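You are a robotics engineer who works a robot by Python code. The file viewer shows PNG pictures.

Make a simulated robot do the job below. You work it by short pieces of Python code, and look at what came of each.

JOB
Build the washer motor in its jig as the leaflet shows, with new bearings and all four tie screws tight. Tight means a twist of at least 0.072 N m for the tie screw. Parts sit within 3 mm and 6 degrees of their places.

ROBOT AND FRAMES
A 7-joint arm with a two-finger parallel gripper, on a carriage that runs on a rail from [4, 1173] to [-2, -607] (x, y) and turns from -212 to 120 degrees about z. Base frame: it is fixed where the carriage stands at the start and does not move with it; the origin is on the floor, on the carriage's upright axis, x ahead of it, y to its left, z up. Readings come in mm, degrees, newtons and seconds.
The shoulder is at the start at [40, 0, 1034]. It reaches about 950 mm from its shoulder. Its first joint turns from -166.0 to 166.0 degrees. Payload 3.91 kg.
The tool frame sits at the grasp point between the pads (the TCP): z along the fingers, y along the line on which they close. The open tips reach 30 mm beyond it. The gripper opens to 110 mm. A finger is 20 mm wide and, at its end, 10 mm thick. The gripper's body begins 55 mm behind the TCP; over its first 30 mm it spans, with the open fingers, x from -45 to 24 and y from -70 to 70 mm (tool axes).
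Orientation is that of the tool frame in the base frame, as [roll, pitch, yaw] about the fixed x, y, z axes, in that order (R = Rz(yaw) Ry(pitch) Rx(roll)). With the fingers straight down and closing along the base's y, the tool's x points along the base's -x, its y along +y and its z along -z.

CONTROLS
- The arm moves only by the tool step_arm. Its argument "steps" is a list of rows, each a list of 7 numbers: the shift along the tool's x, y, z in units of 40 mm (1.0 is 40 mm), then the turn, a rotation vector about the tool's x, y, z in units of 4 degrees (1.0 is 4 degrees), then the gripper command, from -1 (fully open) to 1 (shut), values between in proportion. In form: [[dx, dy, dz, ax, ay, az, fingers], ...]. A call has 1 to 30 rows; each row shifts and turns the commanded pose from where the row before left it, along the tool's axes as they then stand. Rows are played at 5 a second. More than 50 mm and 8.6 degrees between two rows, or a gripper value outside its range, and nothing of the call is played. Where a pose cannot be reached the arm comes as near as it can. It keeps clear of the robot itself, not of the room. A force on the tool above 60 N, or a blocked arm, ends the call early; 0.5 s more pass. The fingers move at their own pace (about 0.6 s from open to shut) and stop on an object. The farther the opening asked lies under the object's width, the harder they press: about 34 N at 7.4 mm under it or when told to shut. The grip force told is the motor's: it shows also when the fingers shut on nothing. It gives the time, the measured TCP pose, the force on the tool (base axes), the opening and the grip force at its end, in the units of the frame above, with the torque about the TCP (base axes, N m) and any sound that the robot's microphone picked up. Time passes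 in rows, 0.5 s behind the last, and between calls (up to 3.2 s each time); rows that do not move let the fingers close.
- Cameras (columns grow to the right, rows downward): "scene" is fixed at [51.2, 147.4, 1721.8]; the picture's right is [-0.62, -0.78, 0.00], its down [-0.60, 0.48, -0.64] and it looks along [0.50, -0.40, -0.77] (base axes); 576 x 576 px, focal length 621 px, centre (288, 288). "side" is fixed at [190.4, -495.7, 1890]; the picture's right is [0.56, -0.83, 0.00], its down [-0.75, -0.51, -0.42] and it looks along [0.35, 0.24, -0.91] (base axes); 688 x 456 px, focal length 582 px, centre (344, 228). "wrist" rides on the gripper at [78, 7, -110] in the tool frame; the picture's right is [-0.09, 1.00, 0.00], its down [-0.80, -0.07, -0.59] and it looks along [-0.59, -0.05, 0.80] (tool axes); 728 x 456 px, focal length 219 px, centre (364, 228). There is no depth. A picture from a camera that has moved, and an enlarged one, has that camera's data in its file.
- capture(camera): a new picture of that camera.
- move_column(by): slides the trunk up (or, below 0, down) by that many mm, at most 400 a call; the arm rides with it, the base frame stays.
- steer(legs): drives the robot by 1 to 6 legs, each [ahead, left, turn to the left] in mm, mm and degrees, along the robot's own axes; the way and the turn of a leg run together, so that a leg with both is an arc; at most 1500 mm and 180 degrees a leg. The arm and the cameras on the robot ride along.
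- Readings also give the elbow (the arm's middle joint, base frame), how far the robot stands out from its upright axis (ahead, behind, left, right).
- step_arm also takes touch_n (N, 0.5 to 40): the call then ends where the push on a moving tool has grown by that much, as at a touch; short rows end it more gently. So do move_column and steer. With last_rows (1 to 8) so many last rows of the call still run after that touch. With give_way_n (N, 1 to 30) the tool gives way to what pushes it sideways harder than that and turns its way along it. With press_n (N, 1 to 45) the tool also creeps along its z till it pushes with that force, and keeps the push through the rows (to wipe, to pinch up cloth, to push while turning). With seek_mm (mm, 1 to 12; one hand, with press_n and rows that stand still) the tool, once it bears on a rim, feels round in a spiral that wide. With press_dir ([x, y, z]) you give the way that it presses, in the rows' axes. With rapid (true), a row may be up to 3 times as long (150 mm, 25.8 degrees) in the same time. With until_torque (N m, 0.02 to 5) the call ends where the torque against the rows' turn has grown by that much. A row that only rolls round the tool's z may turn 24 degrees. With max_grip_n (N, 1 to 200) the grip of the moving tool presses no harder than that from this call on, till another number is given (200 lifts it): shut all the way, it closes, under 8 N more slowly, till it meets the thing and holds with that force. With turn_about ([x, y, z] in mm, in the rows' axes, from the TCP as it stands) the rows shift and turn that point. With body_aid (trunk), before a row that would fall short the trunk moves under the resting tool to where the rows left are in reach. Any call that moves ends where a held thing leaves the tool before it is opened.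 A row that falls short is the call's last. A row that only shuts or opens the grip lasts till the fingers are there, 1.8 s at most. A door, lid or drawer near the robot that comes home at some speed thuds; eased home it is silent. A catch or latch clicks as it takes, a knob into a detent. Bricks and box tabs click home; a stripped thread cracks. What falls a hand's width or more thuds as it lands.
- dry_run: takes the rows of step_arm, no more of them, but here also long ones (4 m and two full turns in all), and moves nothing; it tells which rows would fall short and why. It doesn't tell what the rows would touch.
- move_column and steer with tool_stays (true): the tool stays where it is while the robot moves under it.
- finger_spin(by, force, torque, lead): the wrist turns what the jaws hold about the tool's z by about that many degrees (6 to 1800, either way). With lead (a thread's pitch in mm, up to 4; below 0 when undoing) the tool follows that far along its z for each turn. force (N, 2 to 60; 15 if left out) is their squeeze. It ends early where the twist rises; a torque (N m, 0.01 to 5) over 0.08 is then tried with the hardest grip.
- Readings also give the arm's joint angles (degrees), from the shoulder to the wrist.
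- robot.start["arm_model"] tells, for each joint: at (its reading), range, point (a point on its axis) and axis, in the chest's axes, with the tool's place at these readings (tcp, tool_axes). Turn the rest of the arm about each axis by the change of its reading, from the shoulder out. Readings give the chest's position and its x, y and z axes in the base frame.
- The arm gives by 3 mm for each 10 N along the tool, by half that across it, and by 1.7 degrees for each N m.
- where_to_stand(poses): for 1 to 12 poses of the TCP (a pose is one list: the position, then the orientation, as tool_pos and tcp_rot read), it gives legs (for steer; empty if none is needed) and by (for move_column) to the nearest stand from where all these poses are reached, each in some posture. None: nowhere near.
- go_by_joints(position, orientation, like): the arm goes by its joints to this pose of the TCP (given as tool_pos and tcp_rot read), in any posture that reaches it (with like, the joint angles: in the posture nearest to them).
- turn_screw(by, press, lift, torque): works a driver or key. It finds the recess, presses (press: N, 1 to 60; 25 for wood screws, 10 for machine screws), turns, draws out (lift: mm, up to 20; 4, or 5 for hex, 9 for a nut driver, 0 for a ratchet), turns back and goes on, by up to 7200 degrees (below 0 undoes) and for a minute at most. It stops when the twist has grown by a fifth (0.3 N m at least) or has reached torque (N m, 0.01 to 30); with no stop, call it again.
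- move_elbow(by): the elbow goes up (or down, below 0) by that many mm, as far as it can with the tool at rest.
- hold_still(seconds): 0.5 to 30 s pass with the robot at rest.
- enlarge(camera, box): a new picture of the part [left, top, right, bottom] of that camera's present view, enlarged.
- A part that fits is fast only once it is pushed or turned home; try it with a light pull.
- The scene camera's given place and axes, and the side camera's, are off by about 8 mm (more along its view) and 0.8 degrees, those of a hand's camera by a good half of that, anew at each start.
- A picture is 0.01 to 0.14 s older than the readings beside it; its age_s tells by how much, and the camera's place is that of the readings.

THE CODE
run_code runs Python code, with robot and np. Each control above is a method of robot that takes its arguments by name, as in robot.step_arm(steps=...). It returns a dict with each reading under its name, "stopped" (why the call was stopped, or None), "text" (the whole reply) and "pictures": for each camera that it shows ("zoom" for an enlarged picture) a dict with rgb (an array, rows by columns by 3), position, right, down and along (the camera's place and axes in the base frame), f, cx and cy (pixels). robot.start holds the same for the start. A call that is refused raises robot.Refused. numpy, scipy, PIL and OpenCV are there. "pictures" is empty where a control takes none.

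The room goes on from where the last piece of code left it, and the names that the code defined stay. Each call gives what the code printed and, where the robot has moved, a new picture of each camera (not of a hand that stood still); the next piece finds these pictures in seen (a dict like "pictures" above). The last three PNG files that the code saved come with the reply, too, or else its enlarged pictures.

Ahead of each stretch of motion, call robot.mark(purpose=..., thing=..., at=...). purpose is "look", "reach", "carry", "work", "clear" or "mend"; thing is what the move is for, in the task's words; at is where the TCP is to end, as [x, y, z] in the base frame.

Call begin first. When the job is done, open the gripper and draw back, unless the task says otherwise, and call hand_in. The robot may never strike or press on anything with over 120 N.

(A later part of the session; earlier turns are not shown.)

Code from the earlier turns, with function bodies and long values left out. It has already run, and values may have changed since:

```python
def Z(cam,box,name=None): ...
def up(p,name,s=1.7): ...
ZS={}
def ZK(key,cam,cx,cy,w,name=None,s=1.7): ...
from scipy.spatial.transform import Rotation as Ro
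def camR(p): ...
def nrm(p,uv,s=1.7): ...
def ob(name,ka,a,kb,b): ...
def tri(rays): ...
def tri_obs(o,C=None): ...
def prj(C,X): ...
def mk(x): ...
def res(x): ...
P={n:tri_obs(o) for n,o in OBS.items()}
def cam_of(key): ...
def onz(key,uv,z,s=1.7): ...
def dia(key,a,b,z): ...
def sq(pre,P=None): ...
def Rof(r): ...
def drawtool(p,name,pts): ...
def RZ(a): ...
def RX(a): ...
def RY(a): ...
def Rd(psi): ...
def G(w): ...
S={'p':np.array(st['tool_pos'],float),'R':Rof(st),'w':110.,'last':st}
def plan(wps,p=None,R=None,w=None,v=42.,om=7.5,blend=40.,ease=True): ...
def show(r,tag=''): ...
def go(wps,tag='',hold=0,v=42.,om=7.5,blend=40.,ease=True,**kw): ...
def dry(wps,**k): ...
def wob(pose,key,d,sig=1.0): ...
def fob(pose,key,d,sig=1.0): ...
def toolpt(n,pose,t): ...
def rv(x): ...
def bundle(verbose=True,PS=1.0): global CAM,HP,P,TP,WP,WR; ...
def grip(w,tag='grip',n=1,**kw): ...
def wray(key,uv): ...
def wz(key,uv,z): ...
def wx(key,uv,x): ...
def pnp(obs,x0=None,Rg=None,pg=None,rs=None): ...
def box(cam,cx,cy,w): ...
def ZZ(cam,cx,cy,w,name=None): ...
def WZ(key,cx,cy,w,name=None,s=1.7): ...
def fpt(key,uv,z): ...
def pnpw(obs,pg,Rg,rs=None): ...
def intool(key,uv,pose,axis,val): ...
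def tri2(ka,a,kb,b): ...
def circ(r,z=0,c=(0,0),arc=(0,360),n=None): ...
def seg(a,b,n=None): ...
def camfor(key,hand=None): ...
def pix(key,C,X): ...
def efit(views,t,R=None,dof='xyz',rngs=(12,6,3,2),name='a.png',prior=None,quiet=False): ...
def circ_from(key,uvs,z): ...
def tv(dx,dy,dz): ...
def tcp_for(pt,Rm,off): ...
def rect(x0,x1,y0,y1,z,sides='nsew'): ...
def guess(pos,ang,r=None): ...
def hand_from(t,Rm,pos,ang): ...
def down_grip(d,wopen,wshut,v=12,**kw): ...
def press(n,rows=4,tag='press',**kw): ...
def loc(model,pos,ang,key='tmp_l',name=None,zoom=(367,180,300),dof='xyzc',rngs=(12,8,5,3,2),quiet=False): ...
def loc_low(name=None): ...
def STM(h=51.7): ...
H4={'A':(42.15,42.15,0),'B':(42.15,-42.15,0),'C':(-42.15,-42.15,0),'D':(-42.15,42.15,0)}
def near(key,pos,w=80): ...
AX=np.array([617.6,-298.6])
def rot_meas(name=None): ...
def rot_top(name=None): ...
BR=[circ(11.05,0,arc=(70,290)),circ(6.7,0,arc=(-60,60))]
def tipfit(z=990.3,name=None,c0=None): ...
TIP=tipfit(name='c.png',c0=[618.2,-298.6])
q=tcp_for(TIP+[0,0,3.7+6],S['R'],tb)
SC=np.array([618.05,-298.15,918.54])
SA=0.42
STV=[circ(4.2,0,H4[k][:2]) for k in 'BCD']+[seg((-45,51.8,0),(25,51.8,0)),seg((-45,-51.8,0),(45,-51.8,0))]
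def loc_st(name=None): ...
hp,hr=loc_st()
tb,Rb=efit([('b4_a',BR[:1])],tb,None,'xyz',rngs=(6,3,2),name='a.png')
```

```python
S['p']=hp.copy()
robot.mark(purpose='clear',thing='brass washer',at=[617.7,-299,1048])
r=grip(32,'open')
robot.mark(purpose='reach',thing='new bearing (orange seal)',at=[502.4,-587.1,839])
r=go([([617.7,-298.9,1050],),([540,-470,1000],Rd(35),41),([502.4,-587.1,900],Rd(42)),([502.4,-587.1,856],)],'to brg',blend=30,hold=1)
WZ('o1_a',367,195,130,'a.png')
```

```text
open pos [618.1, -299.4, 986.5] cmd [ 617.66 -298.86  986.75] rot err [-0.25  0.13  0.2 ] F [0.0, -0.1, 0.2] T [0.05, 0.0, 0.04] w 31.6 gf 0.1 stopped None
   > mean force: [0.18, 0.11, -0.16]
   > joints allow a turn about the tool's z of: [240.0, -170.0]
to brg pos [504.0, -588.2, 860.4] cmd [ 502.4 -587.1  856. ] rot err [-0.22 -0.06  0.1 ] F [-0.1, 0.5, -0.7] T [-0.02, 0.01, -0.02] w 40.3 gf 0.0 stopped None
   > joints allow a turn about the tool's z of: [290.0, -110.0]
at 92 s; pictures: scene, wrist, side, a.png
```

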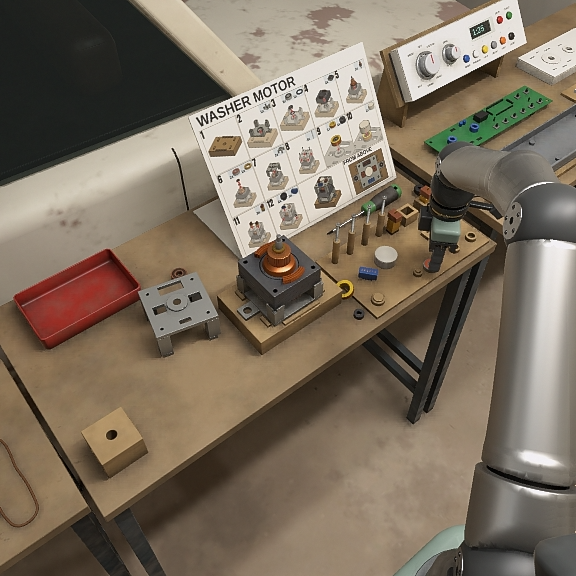

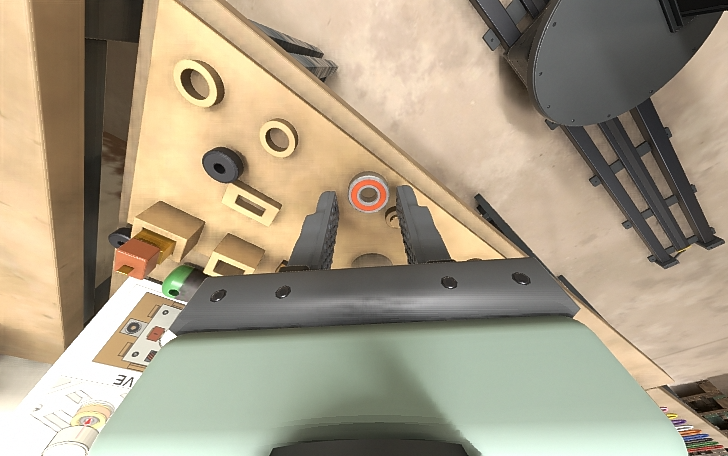

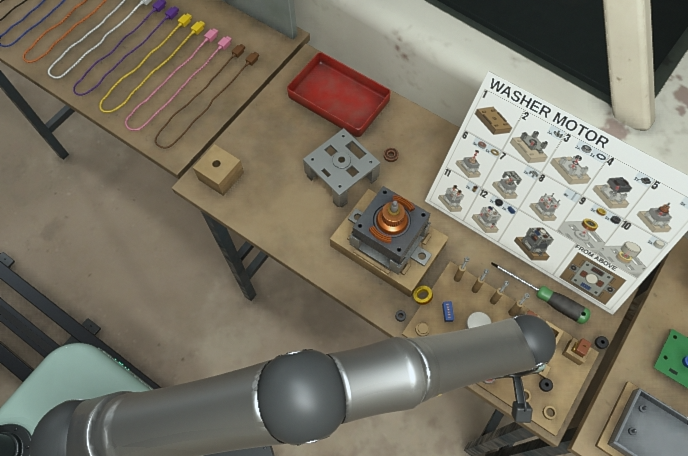

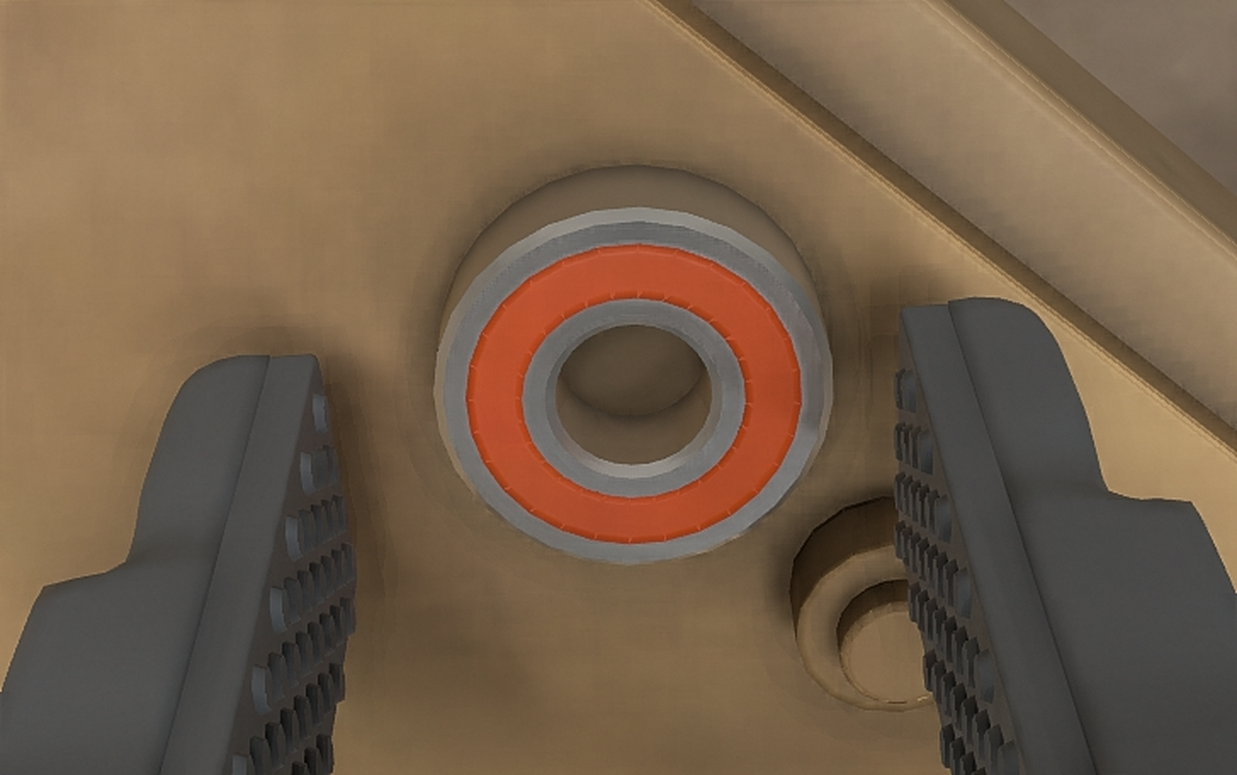

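```python
for rr in (13.2,13.4,13.6):
    print(rr,end=' '); efit([('sd_sm4',[circ(rr,0)]),('sc_sm3',[circ(rr,0)])],P['brgO'],rngs=(3,2),name=None)
print(circ_from('sd_sm4',[(339,357),(401,294),(464,357),(401,420)],818.2),circ_from('sd_sm4',[(360,357),(401,315),(443,357),(401,399)],818.2))
for z in(40,42): print(circ_from('o1_a',[(467,400),(635,244),(802,400),(635,544)],z),circ_from('o1_a',[(523,400),(635,298),(746,400),(635,497)],z))
```

```text
13.2 fit [ 502.16 -587.14  818.63] rot [0. 0. 0.] inl 180 / 180
13.4 fit [ 502.2  -587.17  818.54] rot [0. 0. 0.] inl 180 / 180
13.6 fit [ 502.32 -587.37  818.23] rot [0. 0. 0.] inl 151 / 180
(array([ 502.5 , -587.07,  818.2 ]), np.float64(13.537644675231645)) (array([ 502.47, -587.1 ,  818.2 ]), np.float64(9.007165530278185))
(array([-1.39,  1.46, 40.  ]), np.float64(13.410241323668247)) (array([-1.35,  1.46, 40.  ]), np.float64(8.915341815900804))
(array([-2.46,  1.42, 42.  ]), np.float64(13.59080651100006)) (array([-2.41,  1.42, 42.  ]), np.float64(9.035384425594504))
at 92 s; pictures: none, as the robot has not moved
```

```python
BO_=[circ(13.53,0),circ(9.0,0)]
S['p']=P['brgO']-S['R']@np.array([-2.1,1.4,41.5])
r=down_grip((-2.0,1.35,19.3),40,20)
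WZ('o2_a',367,205,130)
to,Ro_=efit([('o2_a',BO_)],[0,0,22],rngs=(20,10,5,2),name=None)
assert abs(r['grip_width']-31.5)<2 and abs(to[2]-22)<3
S['p']=P['brgO']-S['R']@to
TIP=tipfit(name=None,c0=[618.5,-298.6])
robot.mark(purpose='carry',thing='new bearing (orange seal)',at=[618.5,-298.7,993])
Rm=Rd(18); q=tcp_for(TIP+[0,0,10.5+5],Rm,to)
r=go([([S['p'][0],S['p'][1],930],),([545,-460,1050],Rd(25)),([q[0],q[1],1052],Rm),(q,)],'to shaft',blend=28,hold=2)
hp,hr=loc_st()
WZ('o3_a',367,195,160)
to,Ro_=efit([('o3_a',BO_)],to,rngs=(6,3,2),name='a.png')
print('brg',hp+hr@to,'tip',TIP)
```

```text
grip pos [503.9, -586.0, 838.9] cmd [ 502.32 -587.19  840.35] rot err [-0.22 -0.06  0.  ] F [-0.3, 0.2, -0.1] T [-0.03, -0.01, -0.02] w 30.5 gf 34.3 stopped None
   > mean force: [0.06, 0.17, -0.2]
   > joints allow a turn about the tool's z of: [290.0, -110.0]
fit [-0.47 -0.02 21.84] rot [0. 0. 0.] inl 162 / 162
fit [ 618.64 -298.7   989.85] rot [0. 0. 0.] inl 114 / 168
to shaft pos [619.0, -296.8, 1025.7] cmd [ 618.19 -298.82 1027.2 ] rot err [-0.35  0.1   0.3 ] F [-0.4, 0.1, -0.3] T [-0.04, 0.02, 0.03] w 30.5 gf 33.6 stopped None
   > mean force: [0.08, 0.11, -0.91]
   > joints allow a turn about the tool's z of: [230.0, -170.0]
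fit [  1.42  -0.82 106.15] rot [-0.   -0.   -0.03] inl 144 / 159
hand [ 619.08 -296.13 1024.68] read [619.0, -296.8, 1025.7]
fit [-0.49 -0.02 21.83] rot [0. 0. 0.] inl 162 / 162
brg [ 619.56 -296.16 1002.84] tip [ 618.64 -298.7   989.85]
at 96 s; pictures: scene, wrist, side, a.png
```

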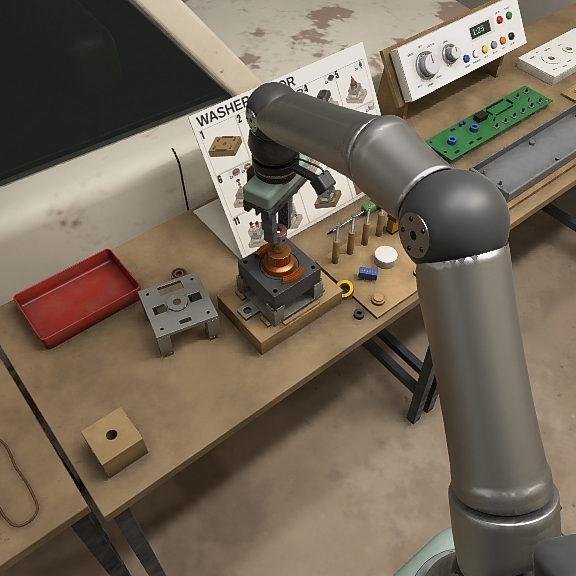

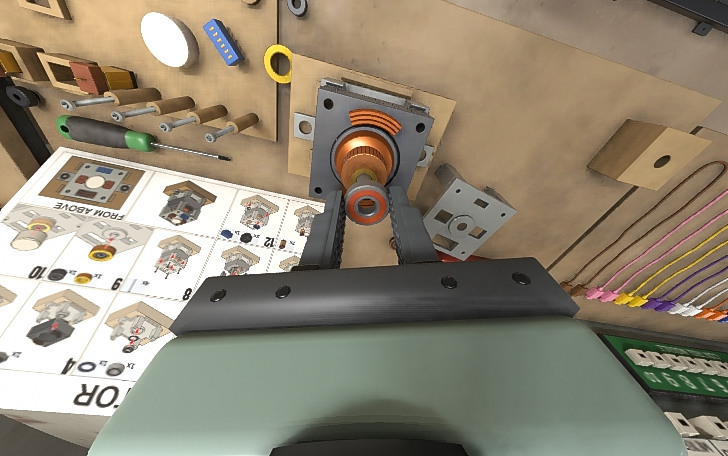

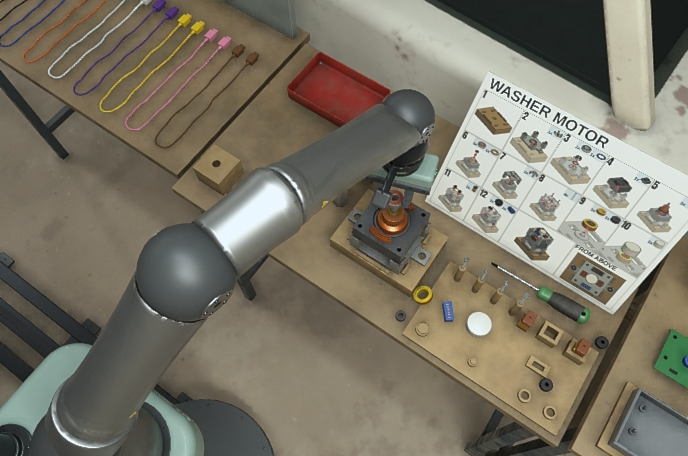

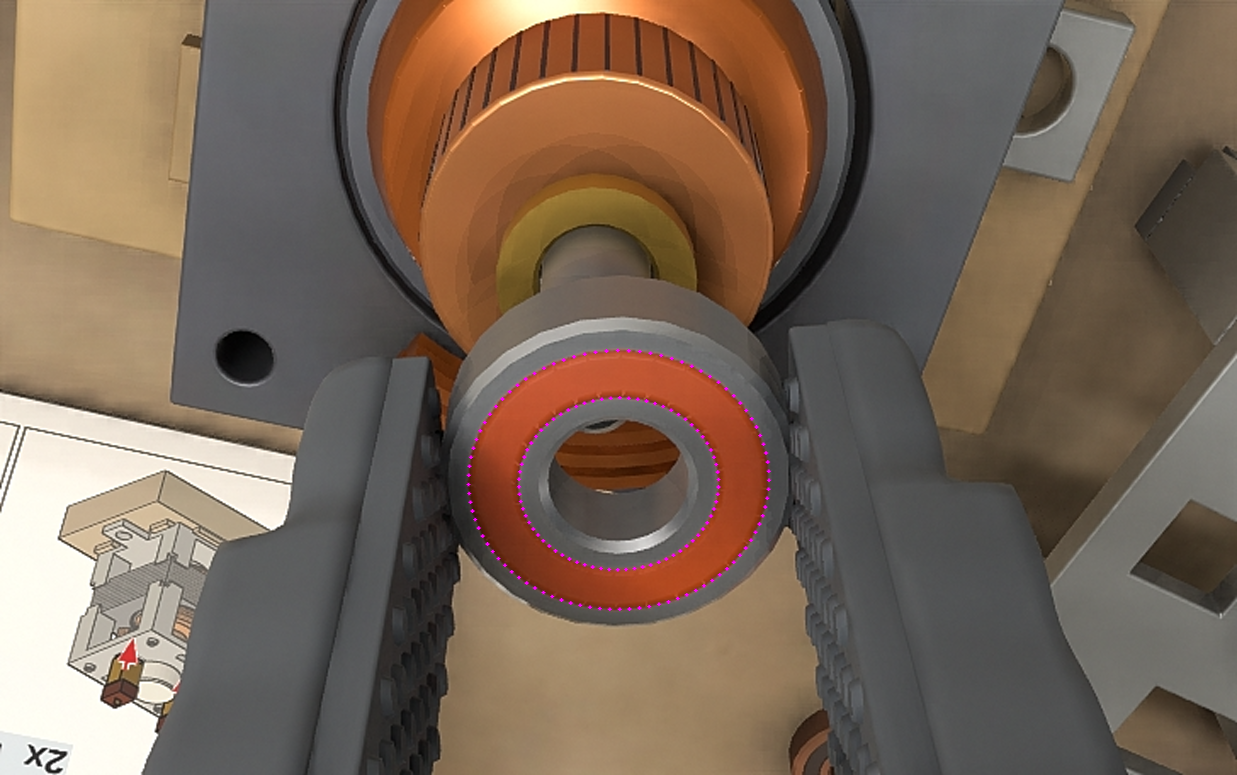

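```python
S['p']=hp.copy()
r=go([(hp+[-0.85,-2.35,-1],),(hp+[-0.85,-2.35,-37],)],'thread',v=3.5,blend=0.5,ease=False,touch_n=7)
hp,hr=loc_st()
WZ('o4_a',367,200,160)
to,Ro_=efit([('o4_a',BO_)],to,None,'xyz',rngs=(6,3,2),name='a.png')
print('brg',hp+hr@to)
```

```text
thread pos [619.4, -299.1, 991.8] cmd [ 619.4 -299.1  991.8] rot err [-0.32  0.    0.3 ] F [0.7, 0.6, 0.3] T [0.02, -0.02, -0.03] w 30.5 gf 34.4 stopped stopped in row 12: the force on the tool changed by as much as was asked; the commanded pose now lies on the row's line, as far along as the tool got
   > joints allow a turn about the tool's z of: [240.0, -170.0]
   > stopped in row 12: the force on the tool changed by as much as was asked; the commanded pose now lies on the row's line, as far along as the tool got
fit [ 0.25  0.94 73.67] rot [-0.   -0.   -0.04] inl 138 / 159
hand [ 618.41 -298.46  992.21] read [619.4, -299.1, 991.8]
fit [-0.48 -0.02 21.84] rot [0. 0. 0.] inl 145 / 162
brg [ 618.93 -298.47  970.37]
at 99 s; pictures: scene, wrist, side, a.png
```

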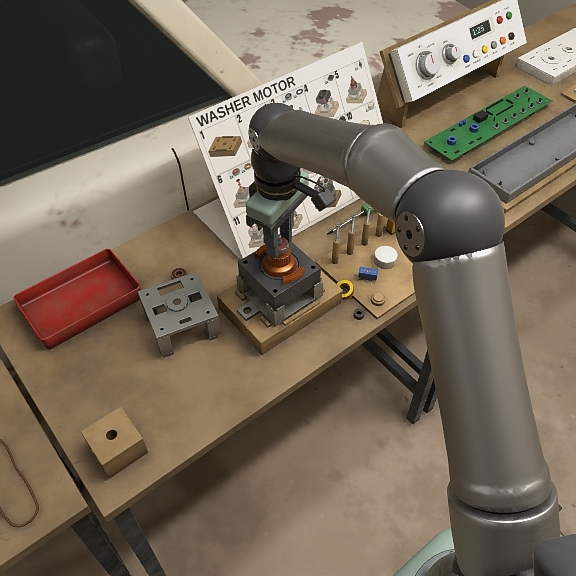

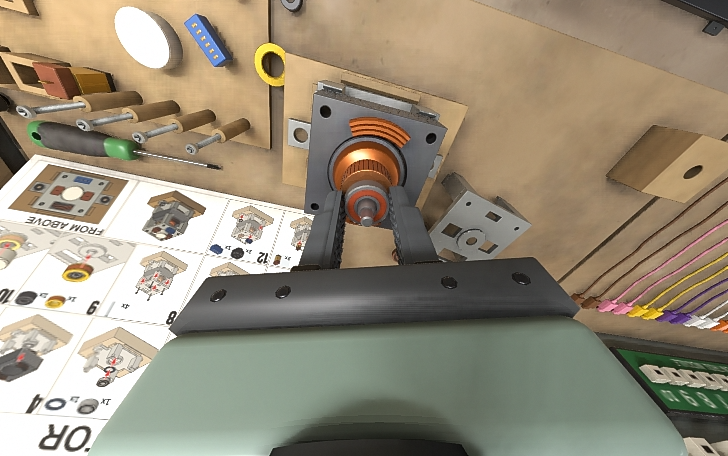

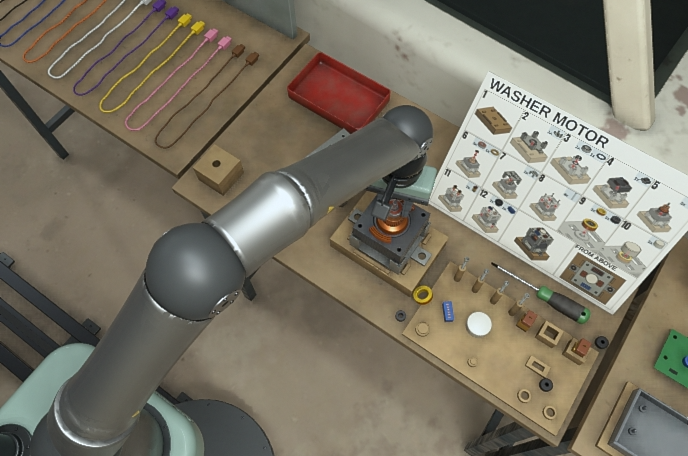

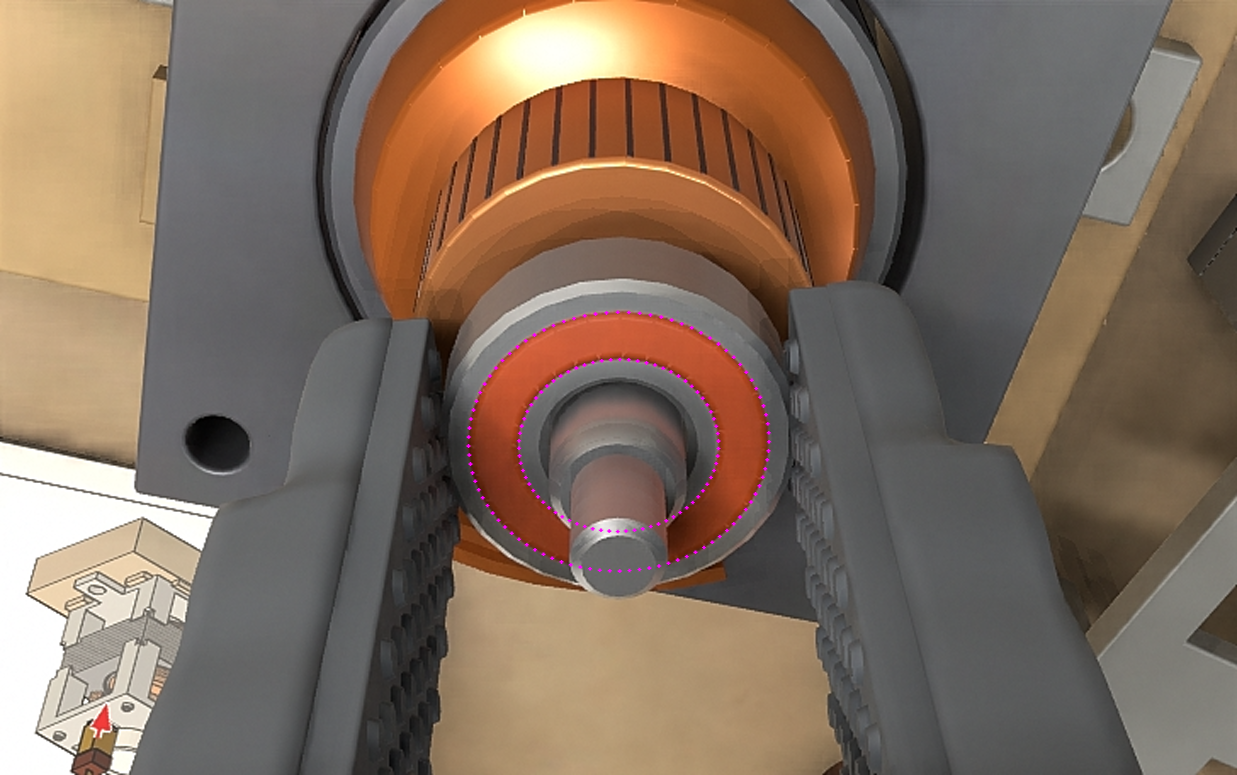

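```python
robot.mark(purpose='work',thing='new bearing (orange seal)',at=[618.4,-298.5,992])
S['p']=hp.copy(); p0=hp.copy()
r=go([(p0+[0,0,-11],)],'press',v=4,ease=False,hold=1)
hp,hr=loc_st(); WZ('o4_a',367,200,160); to,_=efit([('o4_a',BO_)],to,None,'xyz',rngs=(6,3,2),name=None); print('brg',hp+hr@to)
r=go([(p0+[0,0,1.0],)],'pull',v=6,ease=False,hold=3)
hp,hr=loc_st(); WZ('o4_a',367,200,160); to,_=efit([('o4_a',BO_)],to,None,'xyz',rngs=(6,3,2),name='a.png'); print('brg',hp+hr@to)
```

```text
press pos [619.4, -298.3, 989.4] cmd [ 618.41 -298.46  981.21] rot err [-0.44 -0.25  0.5 ] F [-1.6, 0.2, 19.2] T [0.02, 0.08, 0.03] w 30.5 gf 34.3 stopped None
   > joints allow a turn about the tool's z of: [240.0, -170.0]
fit [ 0.8   1.15 71.08] rot [ 0.   -0.   -0.19] inl 130 / 159
hand [ 618.69 -298.34  989.63] read [619.4, -298.3, 989.4]
fit [-0.48 -0.05 19.49] rot [0. 0. 0.] inl 143 / 162
brg [ 619.29 -298.41  970.15]
pull pos [618.7, -298.7, 993.0] cmd [ 618.41 -298.46  993.21] rot err [-0.44  0.07  0.4 ] F [0.0, 0.6, 0.3] T [0.01, 0.0, -0.01] w 30.1 gf 33.5 stopped None
   > mean force: [0.14, -0.35, -0.27]
   > joints allow a turn about the tool's z of: [240.0, -170.0]
fit [ 0.39  0.99 74.02] rot [ 0.    0.   -0.13] inl 135 / 159
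hand [ 618.64 -298.29  992.56] read [618.7, -298.7, 993.0]
fit [-0.43 -0.04 18.91] rot [0. 0. 0.] inl 147 / 162
brg [ 619.09 -298.36  973.65]
at 102 s; pictures: scene, wrist, side, a.png
```

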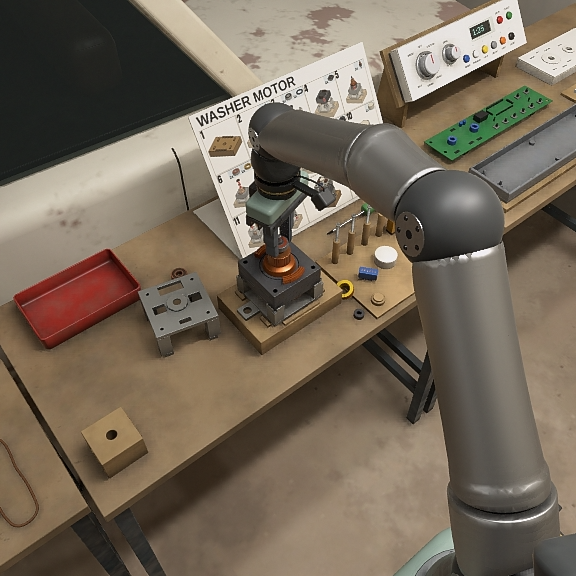

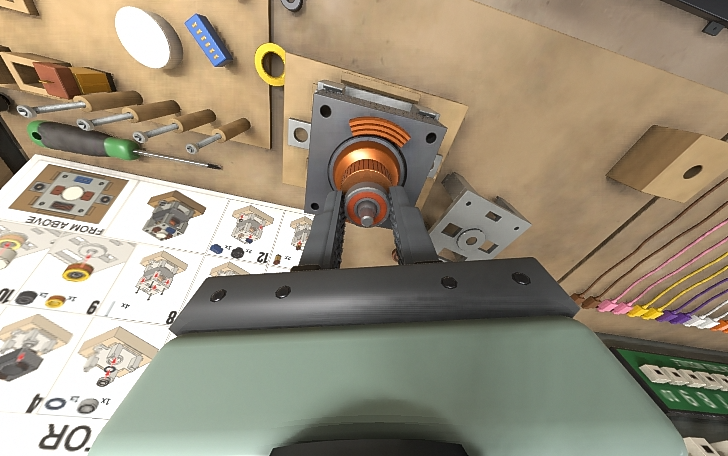

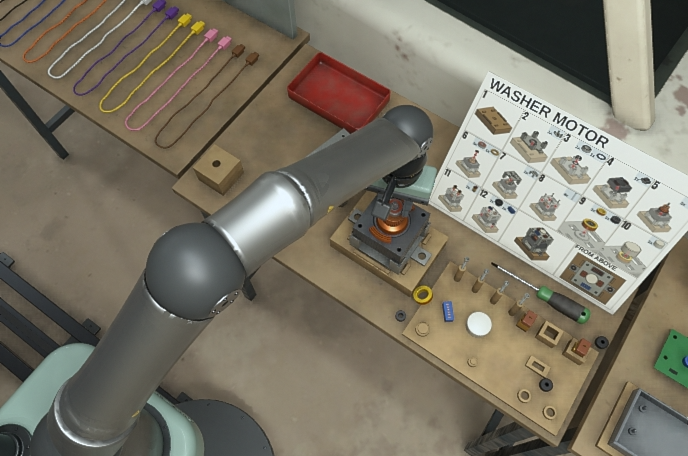

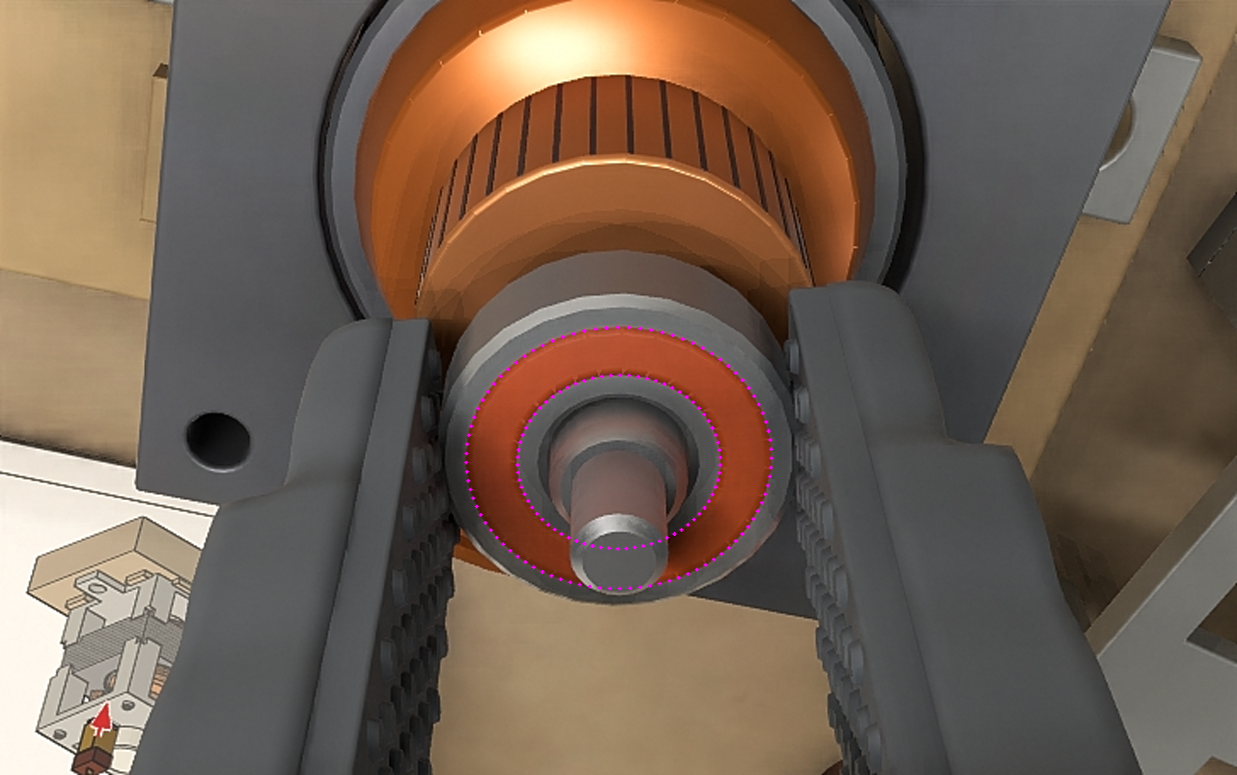

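```python
S['p']=hp.copy()
r=go([(hp+[0,0,-3.8],)],'reseat',v=4,ease=False,hold=1)
robot.mark(purpose='clear',thing='new bearing (orange seal)',at=[618.6,-298.3,1048])
r=grip(42,'open')
hp,hr=loc_st(); WZ('o4_a',367,200,160); to,_=efit([('o4_a',BO_)],to,None,'xyz',rngs=(10,6,3,2),name=None); print('brg',hp+hr@to)
S['p']=hp.copy(); S['R']=hr.copy()
cu,au,_,_=sq('up'); print(cu,au)
gp=cu+RZ(au)@np.array([-13.4,0,0])
robot.mark(purpose='reach',thing='upper end shield',at=[gp[0],gp[1],cu[2]+18])
r=go([([hp[0],hp[1],1050],),([gp[0],gp[1]-15,1020],Rd(au+80),93),([gp[0],gp[1],950],Rd(au+90)),([gp[0],gp[1],cu[2]+38],)],'to shield',blend=30,hold=1)
WZ('u1_a',367,190,280,'a.png')
```

```text
reseat pos [620.0, -299.9, 989.2] cmd [ 618.64 -298.29  988.76] rot err [-0.41 -0.03  0.4 ] F [0.1, -0.6, 1.2] T [-0.03, 0.0, 0.01] w 30.1 gf 33.8 stopped None
   > joints allow a turn about the tool's z of: [240.0, -170.0]
open pos [619.9, -299.8, 989.2] cmd [ 618.64 -298.29  988.76] rot err [-0.41 -0.03  0.4 ] F [-0.3, 0.1, 0.2] T [0.02, 0.01, -0.05] w 42.6 gf 0.1 stopped None
   > mean force: [-0.06, 0.18, 0.86]
   > joints allow a turn about the tool's z of: [240.0, -170.0]
fit [ 0.38  0.93 70.69] rot [-0.  -0.  -0.2] inl 129 / 159
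hand [ 618.5  -298.31  989.23] read [619.9, -299.8, 989.2]
fit [-0.33 -0.08 18.81] rot [0. 0. 0.] inl 141 / 162
brg [ 618.9  -298.45  970.43]
[ 697.2  -129.91  864.79] -13.404041025967715
to shield pos [685.5, -127.2, 901.3] cmd [ 684.17 -126.8   902.79] rot err [-0.01  0.41  0.3 ] F [0.0, -0.3, 0.3] T [0.01, 0.02, 0.02] w 92.5 gf 0.0 stopped None
   > joints allow a turn about the tool's z of: [270.0, -120.0]
at 106 s; pictures: scene, wrist, side, a.png
```

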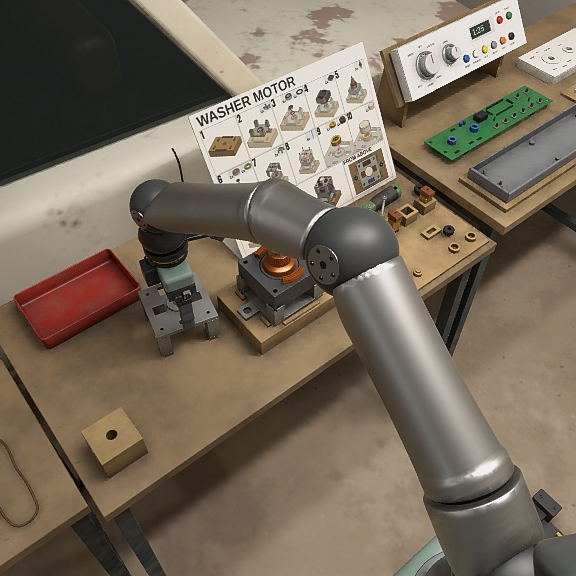

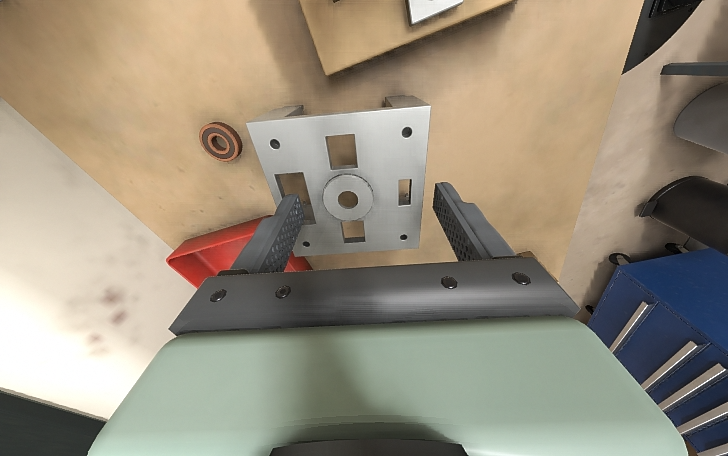

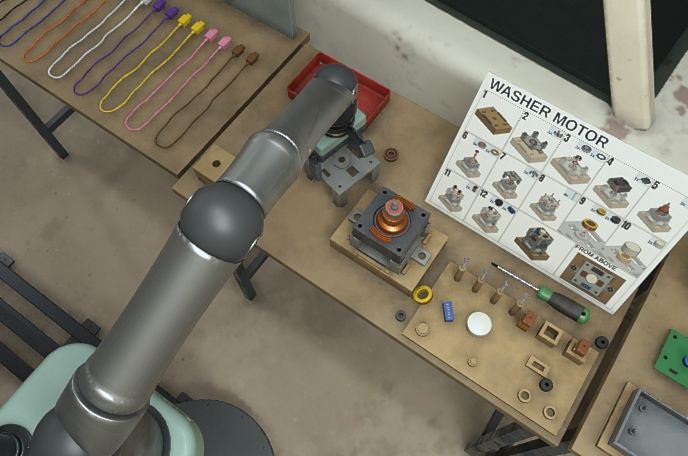

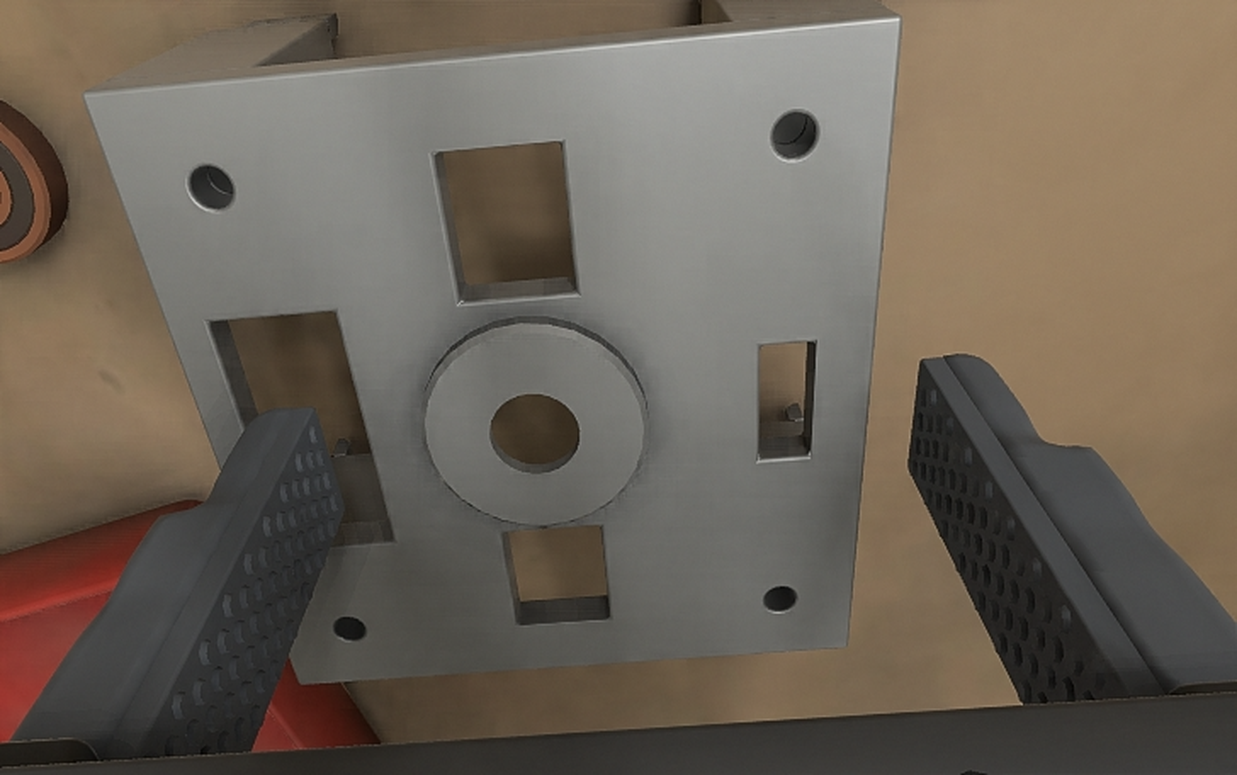

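```python
WZ('u1_a',350,182,280)
UPH=[circ(3.1,0,H4[k][:2]) for k in 'ABCD']
UPM=UPH+[seg((-55.8,-55.8,0),(-55.8,55.8,0)),seg((-55.8,55.8,0),(55.8,55.8,0)),seg((55.8,-55.8,0),(55.8,0,0)),circ(7.4,3.7)]
t0,Rg=guess(cu,au)
tu,Ru=efit([('u1_a',UPM)],t0,Rg,'xyzabc',rngs=(12,8,4,2),prior=[9,9,9,.5,.5,3])
print(np.degrees(Ro.from_matrix(Ru@Rd(90)).as_rotvec()))
def onobj(key,uv,t,Rm,z=0):
    C=camfor(key); o=Rm.T@(C[0]-t); d=Rm.T@C[1].T@np.r_[nrm(ZS[key],uv),1]; return (o+d*(z-o[2])/d[2])[:2]
```

```text
fit [  0.36 -13.72  36.75] rot [-0.13 -0.14 -0.25] inl 224 / 245
[ 0.27 -0.24  0.05]
at 106 s; pictures: a.png
```

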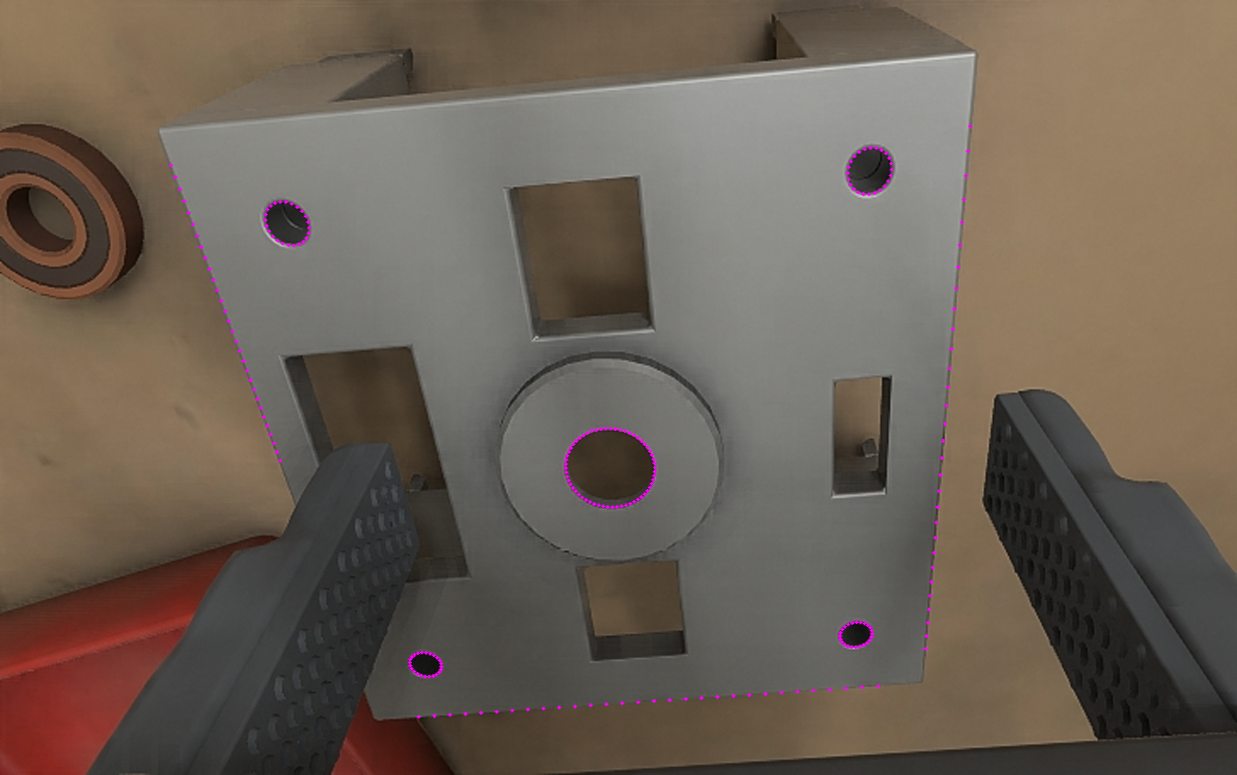

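```python
for nm,pts in dict(brM=[(508,187),(639,176),(654,329),(534,339)],brP=[(578,566),(679,561),(686,654),(593,660)],con=[(833,380),(892,376),(885,492),(832,496)],big=[(284,356),(413,346),(469,577)]).items():
    print(nm,[onobj('u1_a',p,tu,Ru) for p in pts])
hp,hr=hand_from(tu,Ru,cu,au); S['p']=hp.copy(); S['R']=hr.copy()
rows,(p_,R_,w_)=plan([([gp[0],gp[1],cu[2]+16],Rd(au+90))],v=7,ease=False)
r=robot.step_arm(steps=rows,touch_n=6); S.update(p=p_,R=R_); show(r,'down')
if not r['stopped']:
    r=grip(70)
WZ('u2_a',350,195,320)
UPHELD=UPH[1:3]+[seg((-55.8,-55.8,0),(-55.8,-15,0)),seg((55.8,-55.8,0),(55.8,-15,0)),circ(7.4,3.7),seg((-9.1,22,0),(-9.1,43.7,0)),seg((9.1,22,0),(9.1,43.7,0)),seg((-9.1,-43.9,0),(9.1,-43.9,0)),seg((-9.1,43.9,0),(9.1,43.9,0))]
tu,Ru=efit([('u2_a',UPHELD)],[0,-13.4,16],Rd(90).T,'xyzabc',rngs=(12,8,4,2),prior=[9,9,9,1,1,3])
```

```text
brM [array([  9.2 , -44.43]), array([ -9.57, -44.31]), array([ -9.46, -21.82]), array([  9.4 , -21.83])]
brP [array([ 8.83, 21.48]), array([-9.65, 22.  ]), array([-9.15, 44.05]), array([ 9.17, 43.94])]
con [array([-37.31, -10.91]), array([-46.75, -10.78]), array([-46.51,  10.72]), array([-37.33,  10.72])]
big [array([ 49.15, -22.48]), array([ 28.5 , -22.34]), array([29.16, 22.14])]
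down pos [684.7, -128.5, 881.7] cmd [ 684.17 -126.8   880.79] rot err [0.34 0.13 0.1 ] F [-0.4, -0.9, 0.0] T [0.01, 0.03, 0.0] w 92.5 gf 0.1 stopped None
   > joints allow a turn about the tool's z of: [270.0, -130.0]
grip pos [684.3, -128.3, 881.8] cmd [ 684.17 -126.8   880.79] rot err [0.34 0.13 0.1 ] F [0.2, -0.9, -0.5] T [0.05, -0.2, -0.08] w 84.8 gf 33.8 stopped None
   > mean force: [0.64, -0.47, 0.35]
   > joints allow a turn about the tool's z of: [270.0, -130.0]
fit [ -0.27 -13.57  17.81] rot [ 0.01 -0.27  0.03] inl 192 / 213
at 107 s; pictures: scene, wrist, side, a.png
```

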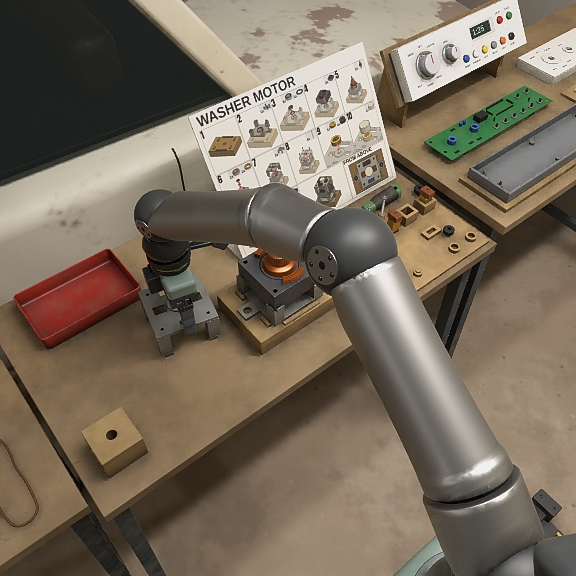

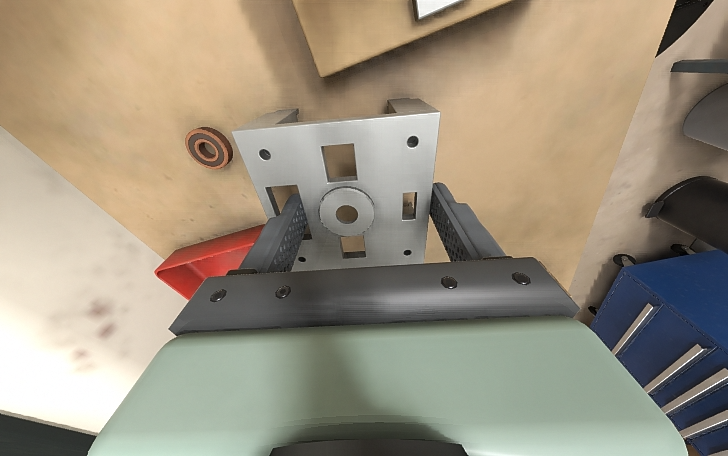

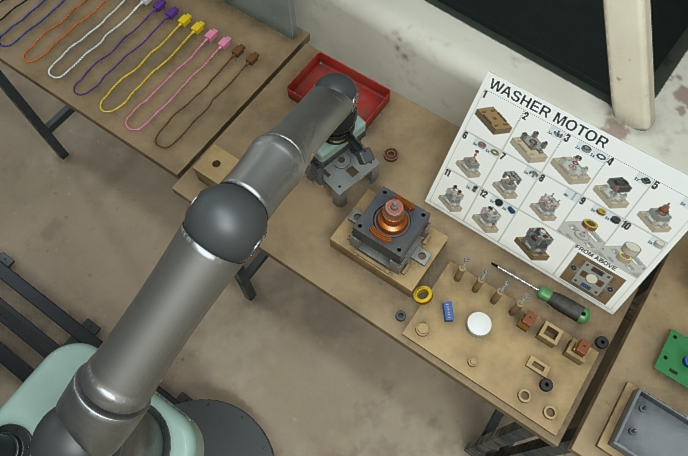

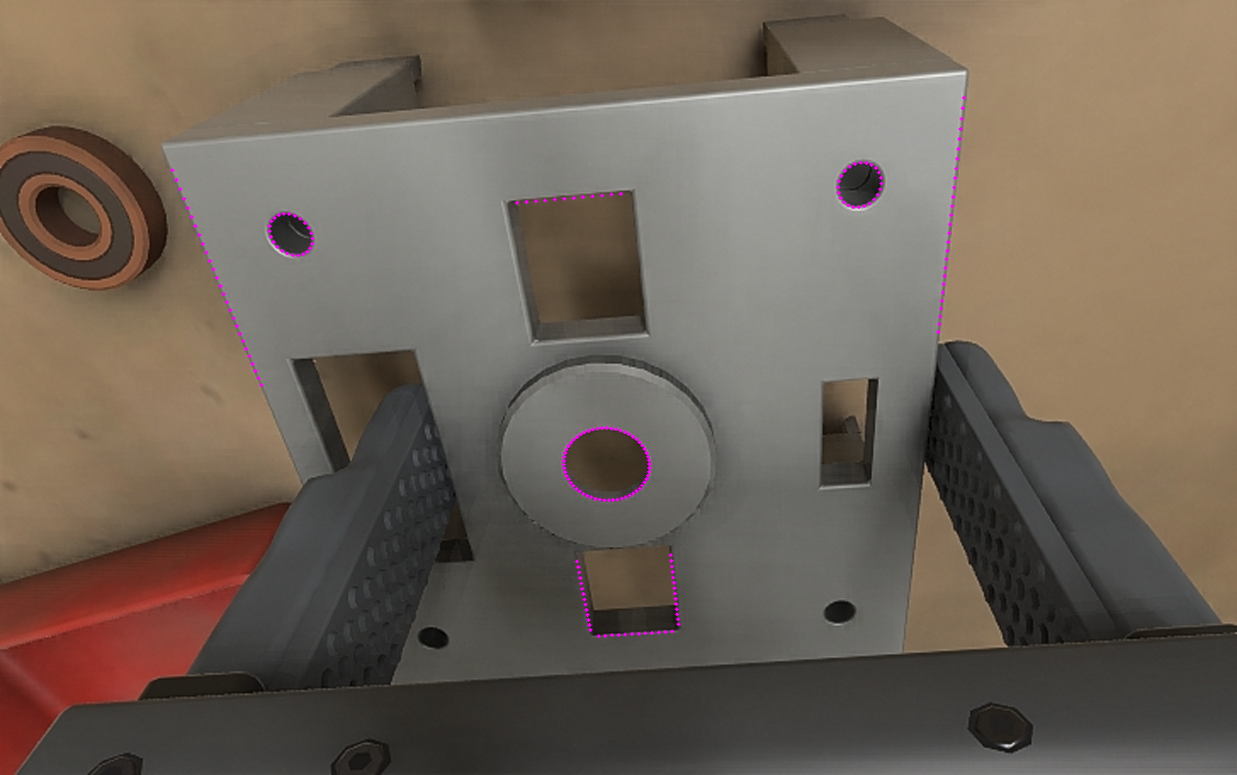

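```python
S['p']=cu-S['R']@tu
Rm=RZ(SA)@Ru.T
tgt=np.array([618.2,-298.3])
q=tcp_for([*tgt,1004],Rm,tu)
robot.mark(purpose='carry',thing='upper end shield',at=[q[0],q[1],993])
r=go([([S['p'][0],S['p'][1],1080],),([q[0],q[1],1085],Rm),(q,)],'to motor',v=36,blend=35,hold=2)
WZ('u3_a',350,190,320)
tu,Ru=efit([('u3_a',UPHELD)],tu,Ru,'xyzabc',rngs=(8,4,2),prior=[9,9,9,2,2,3],name='c.png')
ZK('sc_u3','scene',281,258,116,'a.png'); ZK('sd_u3','side',398,205,140,'b.png')
```

```text
to motor pos [603.4, -299.5, 1021.3] cmd [ 604.64 -298.59 1021.82] rot err [ 0.37 -0.01 -0.25] F [-0.7, -0.5, -4.2] T [0.0, 0.03, 0.05] w 84.8 gf 34.2 stopped None
   > mean force: [0.21, 0.3, -5.04]
   > joints allow a turn about the tool's z of: [310.0, -100.0]
fit [ -0.23 -13.55  17.62] rot [ 0.54 -0.15  0.16] inl 190 / 213
at 111 s; pictures: scene, wrist, side, c.png, a.png, b.png
```

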